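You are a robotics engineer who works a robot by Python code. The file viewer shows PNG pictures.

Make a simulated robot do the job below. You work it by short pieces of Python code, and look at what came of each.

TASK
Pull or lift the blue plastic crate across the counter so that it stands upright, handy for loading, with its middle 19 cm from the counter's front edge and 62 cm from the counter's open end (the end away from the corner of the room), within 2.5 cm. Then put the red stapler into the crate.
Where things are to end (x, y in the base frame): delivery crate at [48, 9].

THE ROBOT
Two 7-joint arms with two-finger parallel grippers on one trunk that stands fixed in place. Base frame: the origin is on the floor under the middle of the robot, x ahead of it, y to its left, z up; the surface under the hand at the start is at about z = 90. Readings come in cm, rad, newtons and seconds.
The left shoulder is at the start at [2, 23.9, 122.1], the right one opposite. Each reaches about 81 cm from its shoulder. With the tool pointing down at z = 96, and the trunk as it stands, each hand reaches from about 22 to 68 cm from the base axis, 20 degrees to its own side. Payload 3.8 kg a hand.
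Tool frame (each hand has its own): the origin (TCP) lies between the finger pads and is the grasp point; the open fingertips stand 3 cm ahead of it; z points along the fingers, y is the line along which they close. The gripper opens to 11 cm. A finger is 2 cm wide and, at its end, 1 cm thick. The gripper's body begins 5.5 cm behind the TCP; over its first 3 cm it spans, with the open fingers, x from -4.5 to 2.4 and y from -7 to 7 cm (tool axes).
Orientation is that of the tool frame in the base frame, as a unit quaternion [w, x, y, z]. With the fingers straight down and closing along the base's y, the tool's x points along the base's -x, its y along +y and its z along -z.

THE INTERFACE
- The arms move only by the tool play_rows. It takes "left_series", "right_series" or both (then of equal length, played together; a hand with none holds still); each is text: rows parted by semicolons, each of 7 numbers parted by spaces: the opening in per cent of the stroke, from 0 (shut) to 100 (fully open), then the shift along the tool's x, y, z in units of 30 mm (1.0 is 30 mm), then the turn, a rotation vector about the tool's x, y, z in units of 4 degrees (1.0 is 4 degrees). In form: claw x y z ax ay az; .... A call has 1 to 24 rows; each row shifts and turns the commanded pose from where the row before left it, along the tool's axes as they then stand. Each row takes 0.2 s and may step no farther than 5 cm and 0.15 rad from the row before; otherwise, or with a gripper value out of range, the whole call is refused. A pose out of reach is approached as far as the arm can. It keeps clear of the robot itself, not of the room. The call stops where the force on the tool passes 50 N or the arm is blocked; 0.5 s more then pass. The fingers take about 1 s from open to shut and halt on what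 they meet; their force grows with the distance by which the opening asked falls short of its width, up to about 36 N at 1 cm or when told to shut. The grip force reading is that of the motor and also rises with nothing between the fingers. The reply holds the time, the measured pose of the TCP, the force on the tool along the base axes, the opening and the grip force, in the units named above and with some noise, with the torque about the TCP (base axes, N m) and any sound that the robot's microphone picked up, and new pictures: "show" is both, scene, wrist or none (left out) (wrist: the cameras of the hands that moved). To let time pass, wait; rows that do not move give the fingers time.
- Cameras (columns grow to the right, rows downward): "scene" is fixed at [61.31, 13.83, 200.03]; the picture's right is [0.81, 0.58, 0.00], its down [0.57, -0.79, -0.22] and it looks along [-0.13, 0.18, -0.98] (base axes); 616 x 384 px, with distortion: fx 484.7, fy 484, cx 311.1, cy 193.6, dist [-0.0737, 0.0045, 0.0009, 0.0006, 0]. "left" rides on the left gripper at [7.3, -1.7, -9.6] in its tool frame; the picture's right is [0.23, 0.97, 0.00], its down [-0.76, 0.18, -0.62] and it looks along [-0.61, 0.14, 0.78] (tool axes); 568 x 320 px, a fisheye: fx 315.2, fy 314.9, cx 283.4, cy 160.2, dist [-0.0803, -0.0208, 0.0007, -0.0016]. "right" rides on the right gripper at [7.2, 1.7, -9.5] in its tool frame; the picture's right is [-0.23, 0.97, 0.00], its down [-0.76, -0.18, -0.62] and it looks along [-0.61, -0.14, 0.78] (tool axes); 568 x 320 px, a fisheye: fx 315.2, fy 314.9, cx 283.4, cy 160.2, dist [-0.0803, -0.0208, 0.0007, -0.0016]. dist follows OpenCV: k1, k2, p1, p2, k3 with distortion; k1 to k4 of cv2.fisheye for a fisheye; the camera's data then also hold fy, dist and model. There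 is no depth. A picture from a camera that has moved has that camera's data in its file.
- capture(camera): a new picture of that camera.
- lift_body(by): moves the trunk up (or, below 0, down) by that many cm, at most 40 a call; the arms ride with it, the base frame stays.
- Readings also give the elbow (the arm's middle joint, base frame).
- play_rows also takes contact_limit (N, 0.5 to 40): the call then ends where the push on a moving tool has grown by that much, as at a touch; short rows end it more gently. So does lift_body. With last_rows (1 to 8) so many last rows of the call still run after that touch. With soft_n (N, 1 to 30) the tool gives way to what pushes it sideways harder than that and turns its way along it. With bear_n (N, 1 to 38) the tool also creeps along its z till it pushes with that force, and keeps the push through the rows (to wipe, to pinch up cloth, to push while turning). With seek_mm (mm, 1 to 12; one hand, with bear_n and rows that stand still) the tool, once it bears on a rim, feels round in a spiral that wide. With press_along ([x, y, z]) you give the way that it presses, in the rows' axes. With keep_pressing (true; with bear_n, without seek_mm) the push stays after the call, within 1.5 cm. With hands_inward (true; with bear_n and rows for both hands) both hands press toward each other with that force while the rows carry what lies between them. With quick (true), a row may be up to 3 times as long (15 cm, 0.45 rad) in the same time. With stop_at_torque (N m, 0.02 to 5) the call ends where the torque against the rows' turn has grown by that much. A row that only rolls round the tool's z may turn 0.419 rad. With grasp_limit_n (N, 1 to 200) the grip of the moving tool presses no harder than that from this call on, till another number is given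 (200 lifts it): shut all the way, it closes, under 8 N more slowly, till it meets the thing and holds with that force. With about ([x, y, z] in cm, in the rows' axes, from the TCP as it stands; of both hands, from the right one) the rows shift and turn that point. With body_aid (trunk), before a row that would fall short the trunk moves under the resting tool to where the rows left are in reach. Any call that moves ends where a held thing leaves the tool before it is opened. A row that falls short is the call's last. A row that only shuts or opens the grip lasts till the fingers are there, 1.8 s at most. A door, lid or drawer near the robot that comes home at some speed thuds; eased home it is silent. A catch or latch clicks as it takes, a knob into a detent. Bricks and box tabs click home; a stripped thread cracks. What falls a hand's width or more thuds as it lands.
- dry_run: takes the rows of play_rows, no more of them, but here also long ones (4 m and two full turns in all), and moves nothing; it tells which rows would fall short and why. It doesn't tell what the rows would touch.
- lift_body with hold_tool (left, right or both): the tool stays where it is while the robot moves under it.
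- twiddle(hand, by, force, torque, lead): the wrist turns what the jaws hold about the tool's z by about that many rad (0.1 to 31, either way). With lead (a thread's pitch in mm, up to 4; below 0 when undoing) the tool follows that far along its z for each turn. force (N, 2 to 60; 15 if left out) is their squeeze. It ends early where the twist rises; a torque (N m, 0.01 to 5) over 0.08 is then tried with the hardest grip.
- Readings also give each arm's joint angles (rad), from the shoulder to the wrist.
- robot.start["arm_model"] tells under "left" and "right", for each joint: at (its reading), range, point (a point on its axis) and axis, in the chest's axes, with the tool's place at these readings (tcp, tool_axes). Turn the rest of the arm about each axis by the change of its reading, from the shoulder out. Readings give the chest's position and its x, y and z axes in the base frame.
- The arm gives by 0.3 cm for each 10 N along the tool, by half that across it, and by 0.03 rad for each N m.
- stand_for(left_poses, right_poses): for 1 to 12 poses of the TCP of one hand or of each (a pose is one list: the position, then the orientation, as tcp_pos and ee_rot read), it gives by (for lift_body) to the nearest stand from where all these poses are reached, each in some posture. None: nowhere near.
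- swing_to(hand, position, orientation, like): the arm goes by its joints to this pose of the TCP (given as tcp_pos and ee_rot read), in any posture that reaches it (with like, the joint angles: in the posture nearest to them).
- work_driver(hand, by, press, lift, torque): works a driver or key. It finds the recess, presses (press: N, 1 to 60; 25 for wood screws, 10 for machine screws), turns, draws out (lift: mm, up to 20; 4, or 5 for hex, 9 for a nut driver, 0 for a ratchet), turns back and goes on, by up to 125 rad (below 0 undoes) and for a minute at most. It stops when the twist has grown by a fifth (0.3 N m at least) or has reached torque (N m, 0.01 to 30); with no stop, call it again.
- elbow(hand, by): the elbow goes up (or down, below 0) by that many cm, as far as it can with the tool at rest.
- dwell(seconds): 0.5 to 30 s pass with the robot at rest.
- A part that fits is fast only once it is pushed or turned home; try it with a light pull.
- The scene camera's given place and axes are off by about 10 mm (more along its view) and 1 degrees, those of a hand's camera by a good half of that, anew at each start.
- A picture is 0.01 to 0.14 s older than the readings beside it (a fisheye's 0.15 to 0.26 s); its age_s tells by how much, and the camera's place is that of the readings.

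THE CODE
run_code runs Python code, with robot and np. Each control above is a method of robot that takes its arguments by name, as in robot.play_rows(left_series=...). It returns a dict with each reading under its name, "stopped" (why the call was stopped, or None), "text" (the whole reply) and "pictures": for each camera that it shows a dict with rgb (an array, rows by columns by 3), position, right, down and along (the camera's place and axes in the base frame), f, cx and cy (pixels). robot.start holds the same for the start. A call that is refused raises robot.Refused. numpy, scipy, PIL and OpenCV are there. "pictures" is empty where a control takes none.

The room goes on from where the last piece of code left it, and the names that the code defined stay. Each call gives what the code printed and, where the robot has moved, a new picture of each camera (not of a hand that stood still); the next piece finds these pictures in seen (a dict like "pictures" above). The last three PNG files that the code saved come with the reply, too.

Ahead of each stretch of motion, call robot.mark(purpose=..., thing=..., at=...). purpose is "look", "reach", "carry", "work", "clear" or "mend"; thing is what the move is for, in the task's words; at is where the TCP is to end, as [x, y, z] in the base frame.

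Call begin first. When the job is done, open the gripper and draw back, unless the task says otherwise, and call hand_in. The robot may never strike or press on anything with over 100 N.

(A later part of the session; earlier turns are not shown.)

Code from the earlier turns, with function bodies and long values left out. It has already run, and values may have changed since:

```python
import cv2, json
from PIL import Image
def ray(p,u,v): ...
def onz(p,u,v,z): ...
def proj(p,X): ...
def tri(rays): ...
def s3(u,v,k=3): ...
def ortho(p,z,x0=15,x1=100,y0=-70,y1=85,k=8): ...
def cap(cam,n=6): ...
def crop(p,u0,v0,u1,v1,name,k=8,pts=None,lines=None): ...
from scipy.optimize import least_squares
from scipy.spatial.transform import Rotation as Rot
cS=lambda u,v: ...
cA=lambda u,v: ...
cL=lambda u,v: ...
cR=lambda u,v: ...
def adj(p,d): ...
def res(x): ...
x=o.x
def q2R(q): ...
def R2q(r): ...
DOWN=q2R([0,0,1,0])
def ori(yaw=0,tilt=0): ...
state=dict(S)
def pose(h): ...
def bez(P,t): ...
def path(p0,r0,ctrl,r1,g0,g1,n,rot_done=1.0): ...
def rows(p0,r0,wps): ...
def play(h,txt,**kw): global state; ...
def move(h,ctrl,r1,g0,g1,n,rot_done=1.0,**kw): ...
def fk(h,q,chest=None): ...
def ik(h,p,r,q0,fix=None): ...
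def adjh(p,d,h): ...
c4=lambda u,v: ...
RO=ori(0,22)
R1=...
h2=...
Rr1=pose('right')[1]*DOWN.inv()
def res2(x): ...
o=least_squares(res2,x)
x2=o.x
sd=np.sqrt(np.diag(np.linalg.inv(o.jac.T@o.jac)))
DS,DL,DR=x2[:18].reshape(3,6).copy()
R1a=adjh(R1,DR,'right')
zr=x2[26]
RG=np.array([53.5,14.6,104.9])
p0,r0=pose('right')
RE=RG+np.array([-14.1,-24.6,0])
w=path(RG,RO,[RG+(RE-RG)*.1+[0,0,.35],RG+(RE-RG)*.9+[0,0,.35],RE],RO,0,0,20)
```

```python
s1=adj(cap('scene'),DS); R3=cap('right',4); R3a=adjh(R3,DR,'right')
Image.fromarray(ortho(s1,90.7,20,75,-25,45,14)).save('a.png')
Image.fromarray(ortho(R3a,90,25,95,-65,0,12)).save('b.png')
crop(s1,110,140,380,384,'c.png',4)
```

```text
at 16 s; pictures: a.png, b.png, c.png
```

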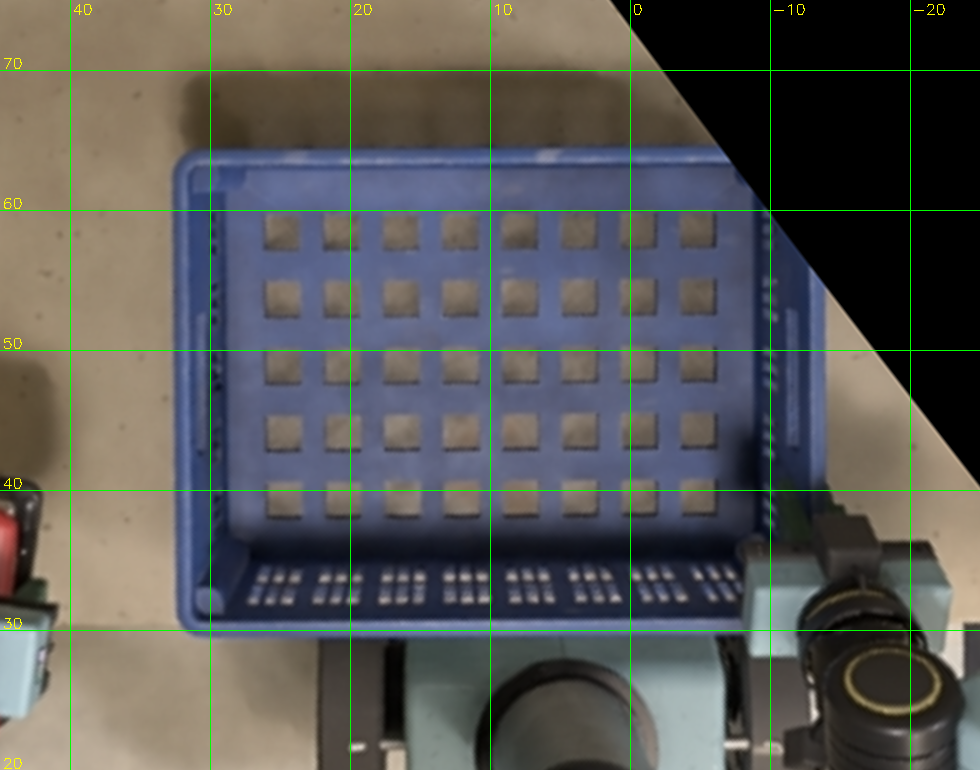

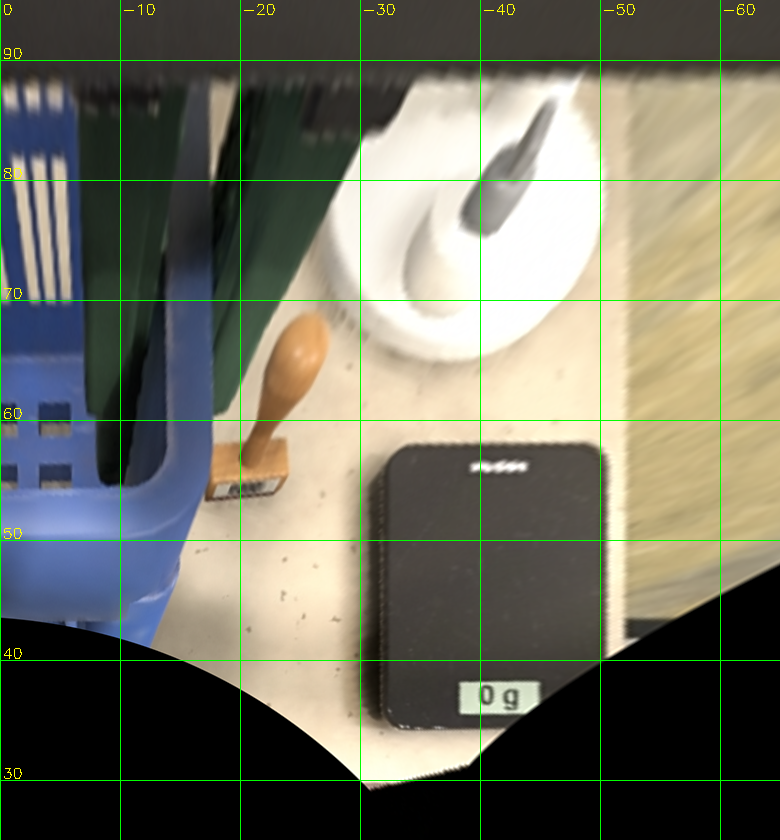

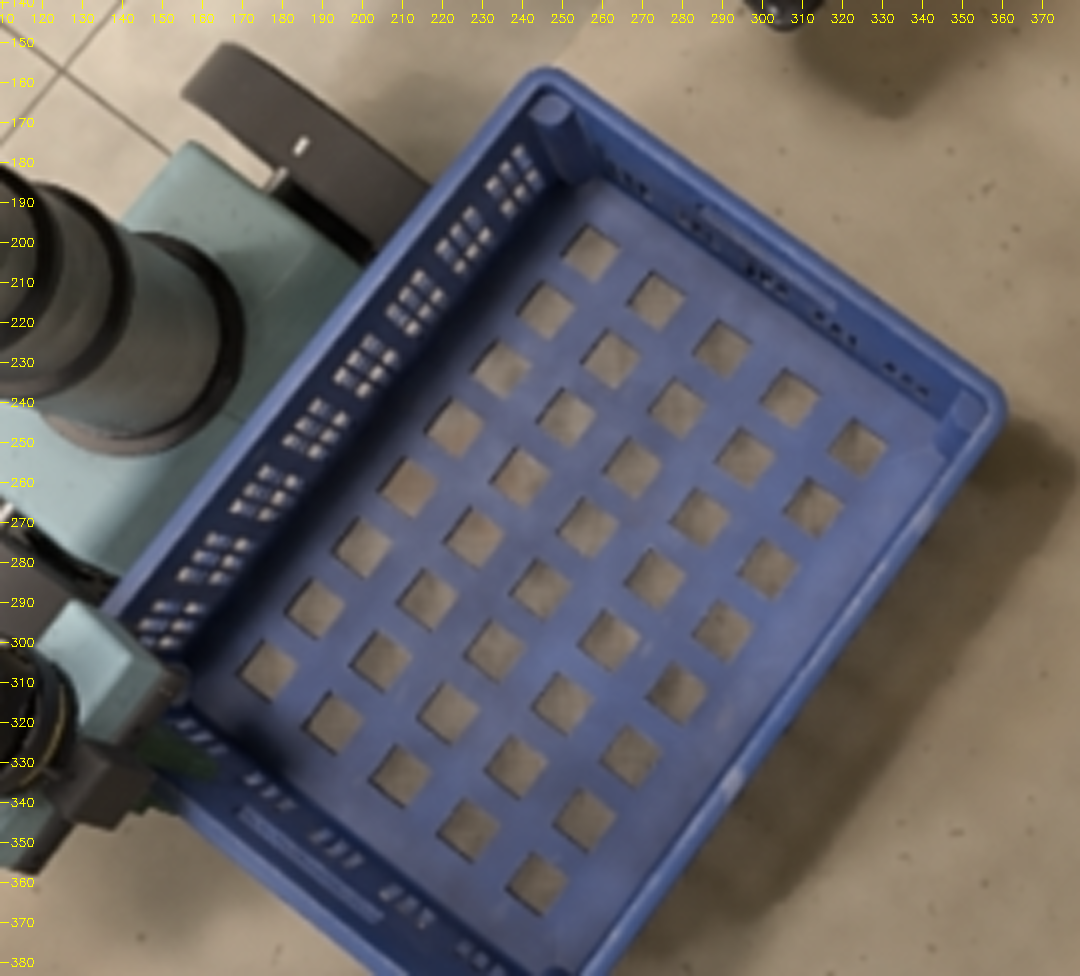

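```python
robot.mark(purpose='clear',thing='blue plastic crate',at=[39.6,-10,119])
r=robot.play_rows(right_series='40 0 0 0 0 0 0'); state.update(r); print(r['right_grip_width'],r['right_contact_force'],r['right_tcp_pos'],r['stopped'])
if r['right_grip_width']>3.5:
    r=robot.lift_body(by=14,hold_tool='left'); state.update(r); print(r['text'])
```

```text
4.4 [-0.2, -0.1, -0.4] [39.68, -9.99, 104.97] None
t: 19.8
left_tcp_pos: [37.24, 39.36, 113.77]
left_ee_rot: [-0.001, 0.07, 0.998, -0.001]
left_contact_force: [-0.1, -1.0, -2.5]
left_ft_torque: [-0.02, -0.05, -0.03]
left_grip_width: 3.74
left_gripper_force: 20.7
left_joint angles: [0.995, 1.325, -1.016, 1.993, 1.449, -1.62, 0.487]
left_elbow: [11.66, 54.56, 132.09]
right_tcp_pos: [39.74, -9.96, 118.73]
right_ee_rot: [0.193, -0.001, 0.981, 0.001]
right_contact_force: [0.2, -0.1, 0.4]
right_ft_torque: [0.01, 0.0, -0.01]
right_grip_width: 4.4
right_gripper_force: 0.1
right_joint angles: [2.011, 0.522, -2.028, 2.197, -1.796, 1.197, -1.436]
right_elbow: [29.24, -37.6, 147.3]
trunk travel left (down, up): [-45.8, 11.2]
chest position: [0.05, -0.0, 136.01]
chest axes: [[1.0, 0.0, -0.0001], [0.0, 1.0, -0.0001], [0.0001, 0.0001, 1.0]]
at 20 s; pictures: scene, right
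```

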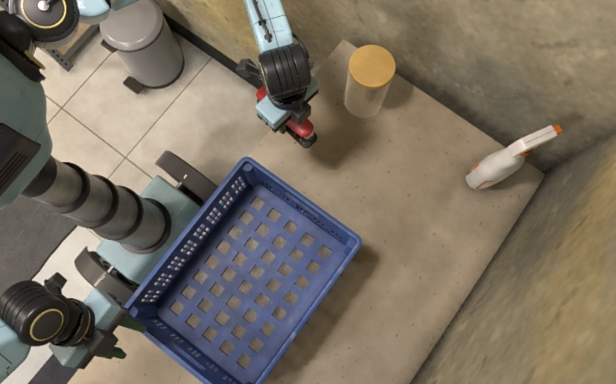

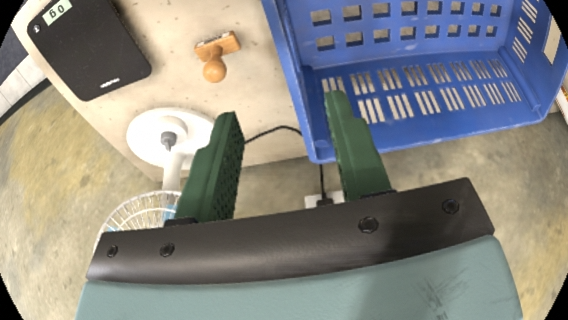

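```python
p0,r0=pose('left'); T=np.array([50,13.7,96.2])
w=path(p0,r0,[[48,17,116],[50,13.7,116],[50,13.7,109],T],ori(-8),0,0,16)
print(np.array([a[1] for a in w]).round(1))
d=robot.dry_run(left_series=rows(p0,r0,w+[(0,T-[0,0,2.5],ori(-8))]))['text']; print(d)
if d.startswith('every'):
    robot.mark(purpose='carry',thing='red stapler',at=[50,13.7,94.5])
    r=play('left',rows(p0,r0,w))
```

```text
[[ 37.4  38.9 113.8]
 [ 38.   37.8 113.9]
 [ 38.9  36.  114.1]
 [ 40.1  33.5 114.3]
 [ 41.6  30.3 114.6]
 [ 43.4  26.8 114.8]
 [ 45.1  23.3 114.9]
 [ 46.8  19.8 114.6]
 [ 48.5  16.6 113.3]
 [ 49.5  14.6 110.2]
 [ 49.9  13.9 106.3]
 [ 50.   13.7 102.8]
 [ 50.   13.7  99.9]
 [ 50.   13.7  97.9]
 [ 50.   13.7  96.7]
 [ 50.   13.7  96.2]]
every row is in reach
t: 23.5
left_tcp_pos: [50.04, 13.79, 96.48]
left_ee_rot: [-0.001, 0.071, 0.997, -0.001]
left_contact_force: [-0.2, -0.2, -2.4]
left_ft_torque: [-0.03, -0.06, 0.0]
left_grip_width: 3.74
left_gripper_force: 20.7
left_joint angles: [1.012, 0.401, -1.309, 1.278, 1.075, -1.447, 0.698]
left_elbow: [28.31, 34.04, 120.6]
right_tcp_pos: [39.66, -10.06, 118.89]
right_ee_rot: [0.193, -0.001, 0.981, 0.001]
right_contact_force: [1.8, -0.2, 0.7]
right_ft_torque: [0.01, -0.02, 0.01]
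right_grip_width: 4.4
right_gripper_force: 0.0
right_joint angles: [2.011, 0.522, -2.026, 2.197, -1.796, 1.197, -1.436]
right_elbow: [28.7, -37.67, 147.41]
left joints allow a turn about the tool's z of: [3.665, -3.142]
trunk travel left (down, up): [-45.8, 11.2]
chest position: [0.05, -0.0, 136.02]
chest axes: [[1.0, 0.0, -0.0001], [0.0, 1.0, -0.0001], [0.0001, 0.0001, 1.0]]
at 23 s; pictures: scene, left
```

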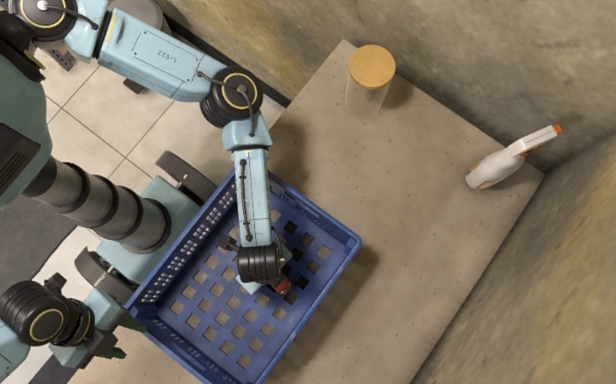

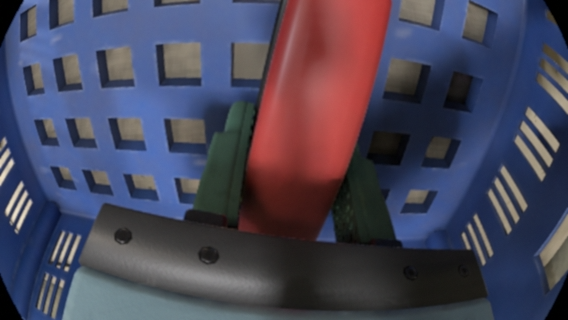

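```python
robot.mark(purpose='carry',thing='red stapler',at=[50,13.7,94.5])
r=play('left','; '.join(['0 0 0 0.1 0 0 0']*10),contact_limit=3)
```

```text
t: 25.5
left_tcp_pos: [50.21, 13.71, 94.66]
left_ee_rot: [-0.002, 0.07, 0.998, -0.002]
left_contact_force: [0.3, 0.8, -2.0]
left_ft_torque: [-0.01, -0.04, 0.01]
left_grip_width: 3.74
left_gripper_force: 20.8
left_joint angles: [0.991, 0.384, -1.312, 1.232, 1.065, -1.417, 0.675]
left_elbow: [28.21, 33.22, 119.79]
right_tcp_pos: [39.65, -10.07, 118.89]
right_ee_rot: [0.193, -0.001, 0.981, 0.001]
right_contact_force: [-0.4, 0.1, -0.7]
right_ft_torque: [-0.02, -0.03, -0.01]
right_grip_width: 4.4
right_gripper_force: 0.1
right_joint angles: [2.011, 0.522, -2.026, 2.197, -1.796, 1.197, -1.436]
right_elbow: [28.7, -37.67, 147.41]
left joints allow a turn about the tool's z of: [3.665, -3.142]
trunk travel left (down, up): [-45.7, 11.3]
chest position: [0.04, -0.01, 136.02]
chest axes: [[1.0, 0.0, 0.0], [0.0, 1.0, 0.0], [0.0, 0.0, 1.0]]
stopped in row 8 (left hand): the force on the tool changed by as much as was asked; the commanded pose now lies on the row's line, as far along as the tool got
at 26 s; pictures: scene, left
```

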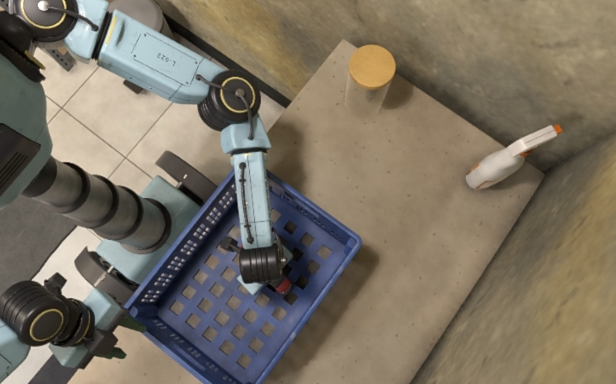

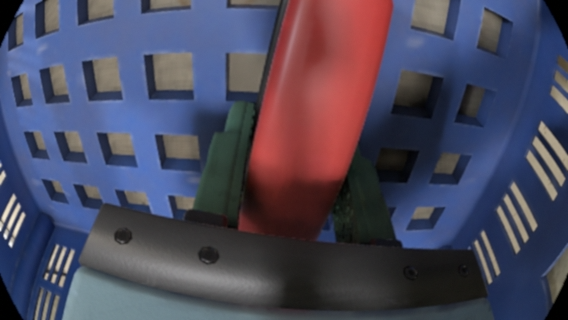

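```python
p0,r0=pose('left'); E=np.array([43,26,122.]); p1=p0-[0,0,.1]
w=[(0,p1,r0),(62,p1,r0)]+path(p1,r0,[p1+[0,0,14],p1+[0,0,25],E],r0,62,62,12)
d=robot.dry_run(left_series=rows(p0,r0,w))['text']; print(d)
if d.startswith('every'):
    robot.mark(purpose='clear',thing='red stapler',at=E.tolist())
    r=play('left',rows(p0,r0,w))
    s2=adj(cap('scene'),DS)
    Image.fromarray(ortho(s2,90.9,20,95,-25,85,11)).save('a.png')
    crop(s2,110,140,380,384,'c.png',4)
    Image.fromarray(cv2.resize(cap('right',2)['rgb'],None,fx=2,fy=2)).save('b.png')
```

```text
every row is in reach
t: 29.0
left_tcp_pos: [42.66, 25.93, 121.88]
left_ee_rot: [0.001, 0.07, 0.998, 0.001]
left_contact_force: [0.8, 0.7, 0.3]
left_ft_torque: [0.01, -0.03, -0.01]
left_grip_width: 6.87
left_gripper_force: 0.0
left_joint angles: [1.442, 0.923, -1.25, 1.895, 1.562, -1.803, 0.819]
left_elbow: [23.56, 47.87, 134.26]
right_tcp_pos: [39.67, -10.08, 118.89]
right_ee_rot: [0.193, -0.001, 0.981, 0.001]
right_contact_force: [0.4, -0.2, 0.0]
right_ft_torque: [0.02, 0.02, -0.02]
right_grip_width: 4.4
right_gripper_force: 0.1
right_joint angles: [2.014, 0.522, -2.026, 2.197, -1.792, 1.197, -1.438]
right_elbow: [29.02, -37.57, 147.38]
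left joints allow a turn about the tool's z of: [3.665, -2.094]
trunk travel left (down, up): [-45.7, 11.3]
chest position: [-0.05, -0.11, 136.05]
chest axes: [[1.0, 0.0, -0.0001], [0.0, 1.0, 0.0001], [0.0001, -0.0001, 1.0]]
at 29 s; pictures: scene, left, a.png, c.png, b.png
```

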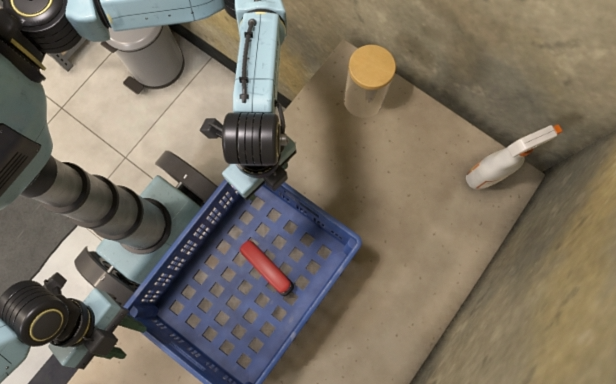

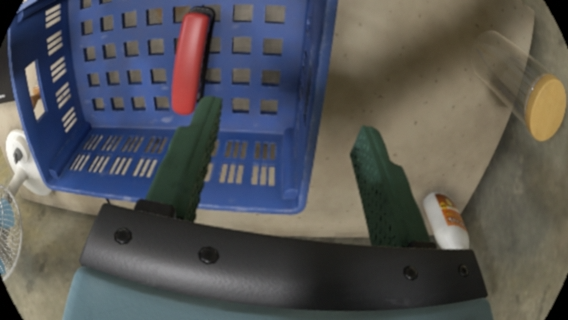

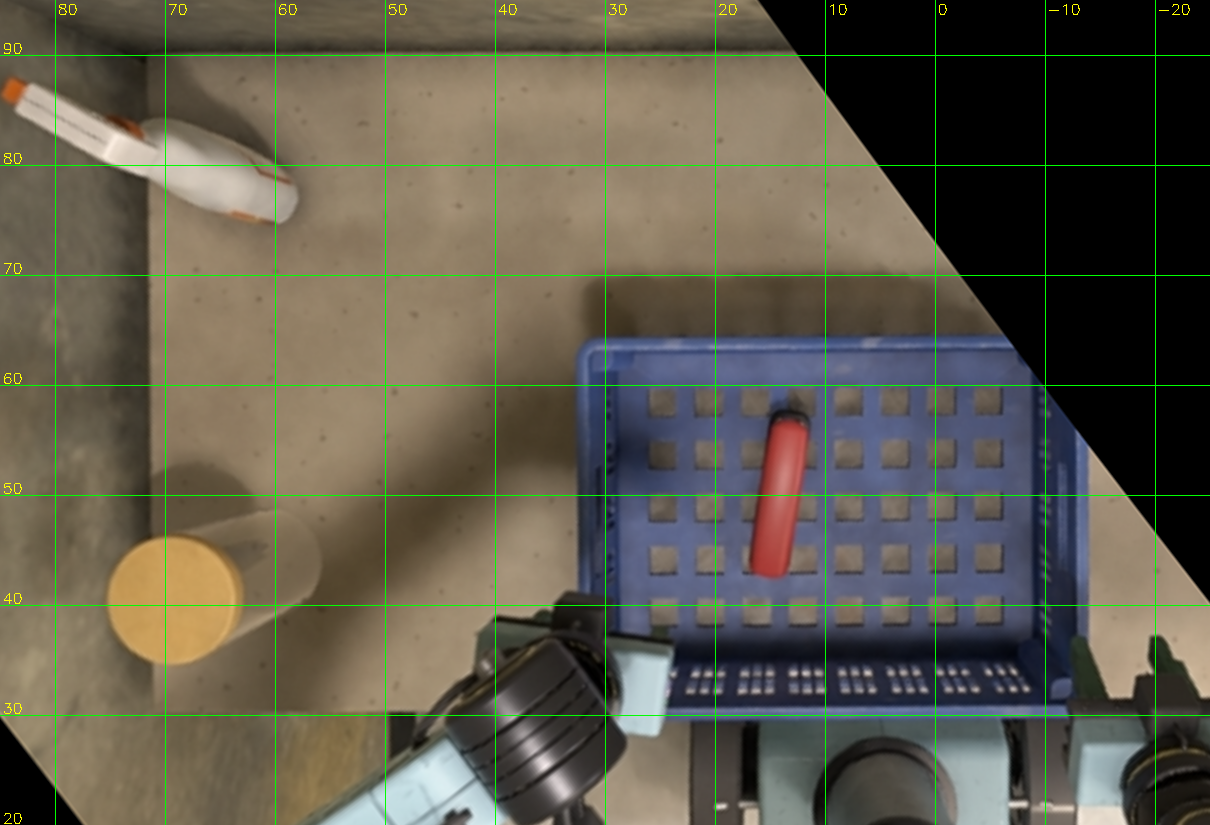

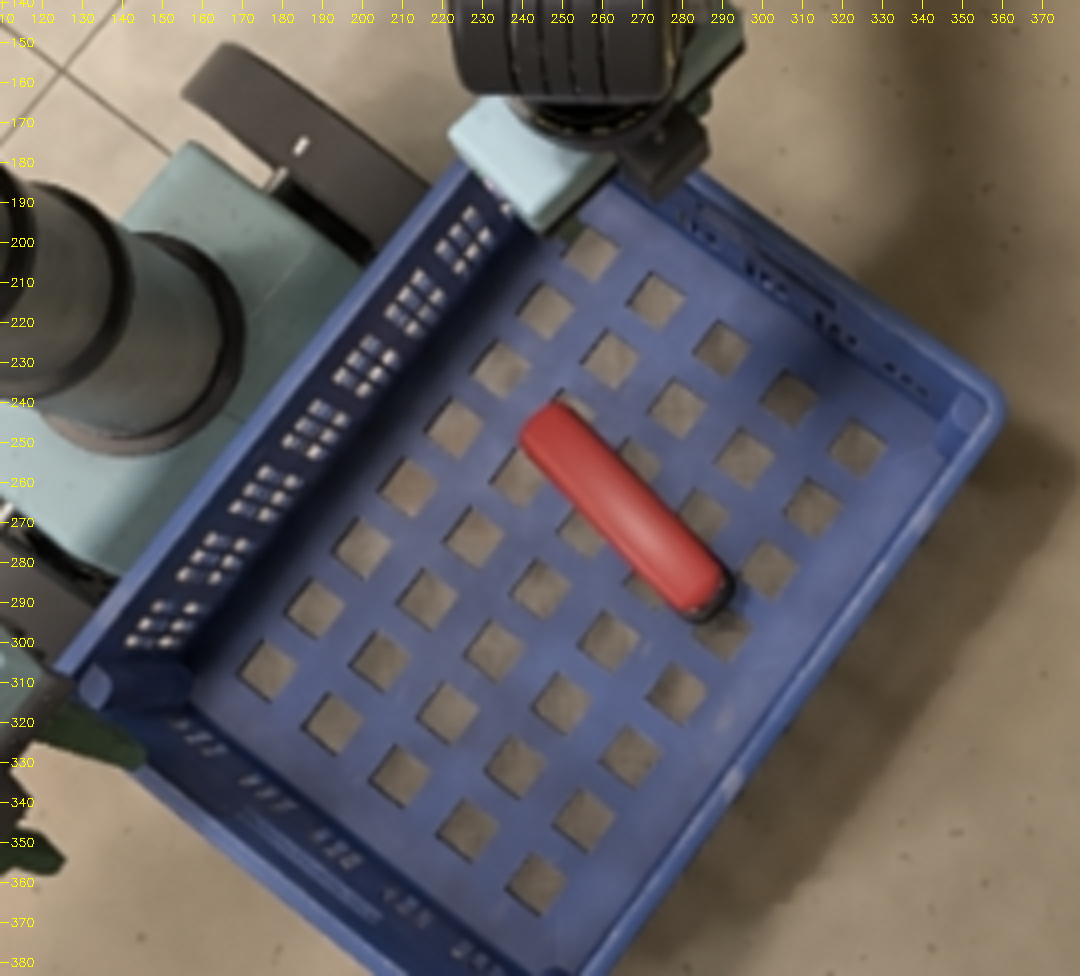

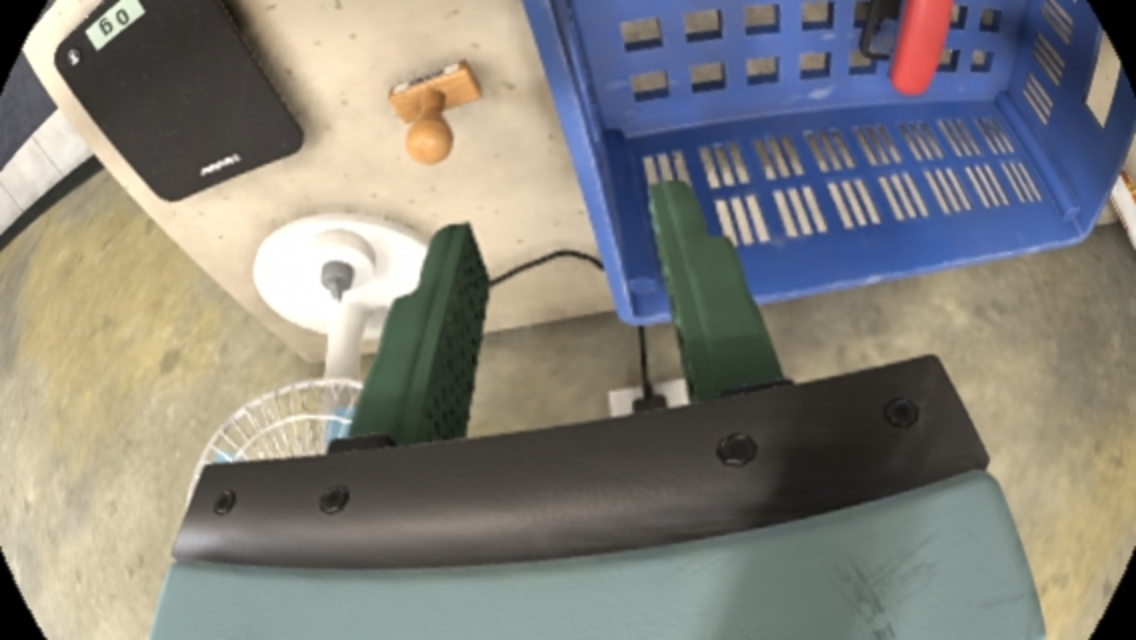

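Request:
hand_in()

```text
Handed in.
```

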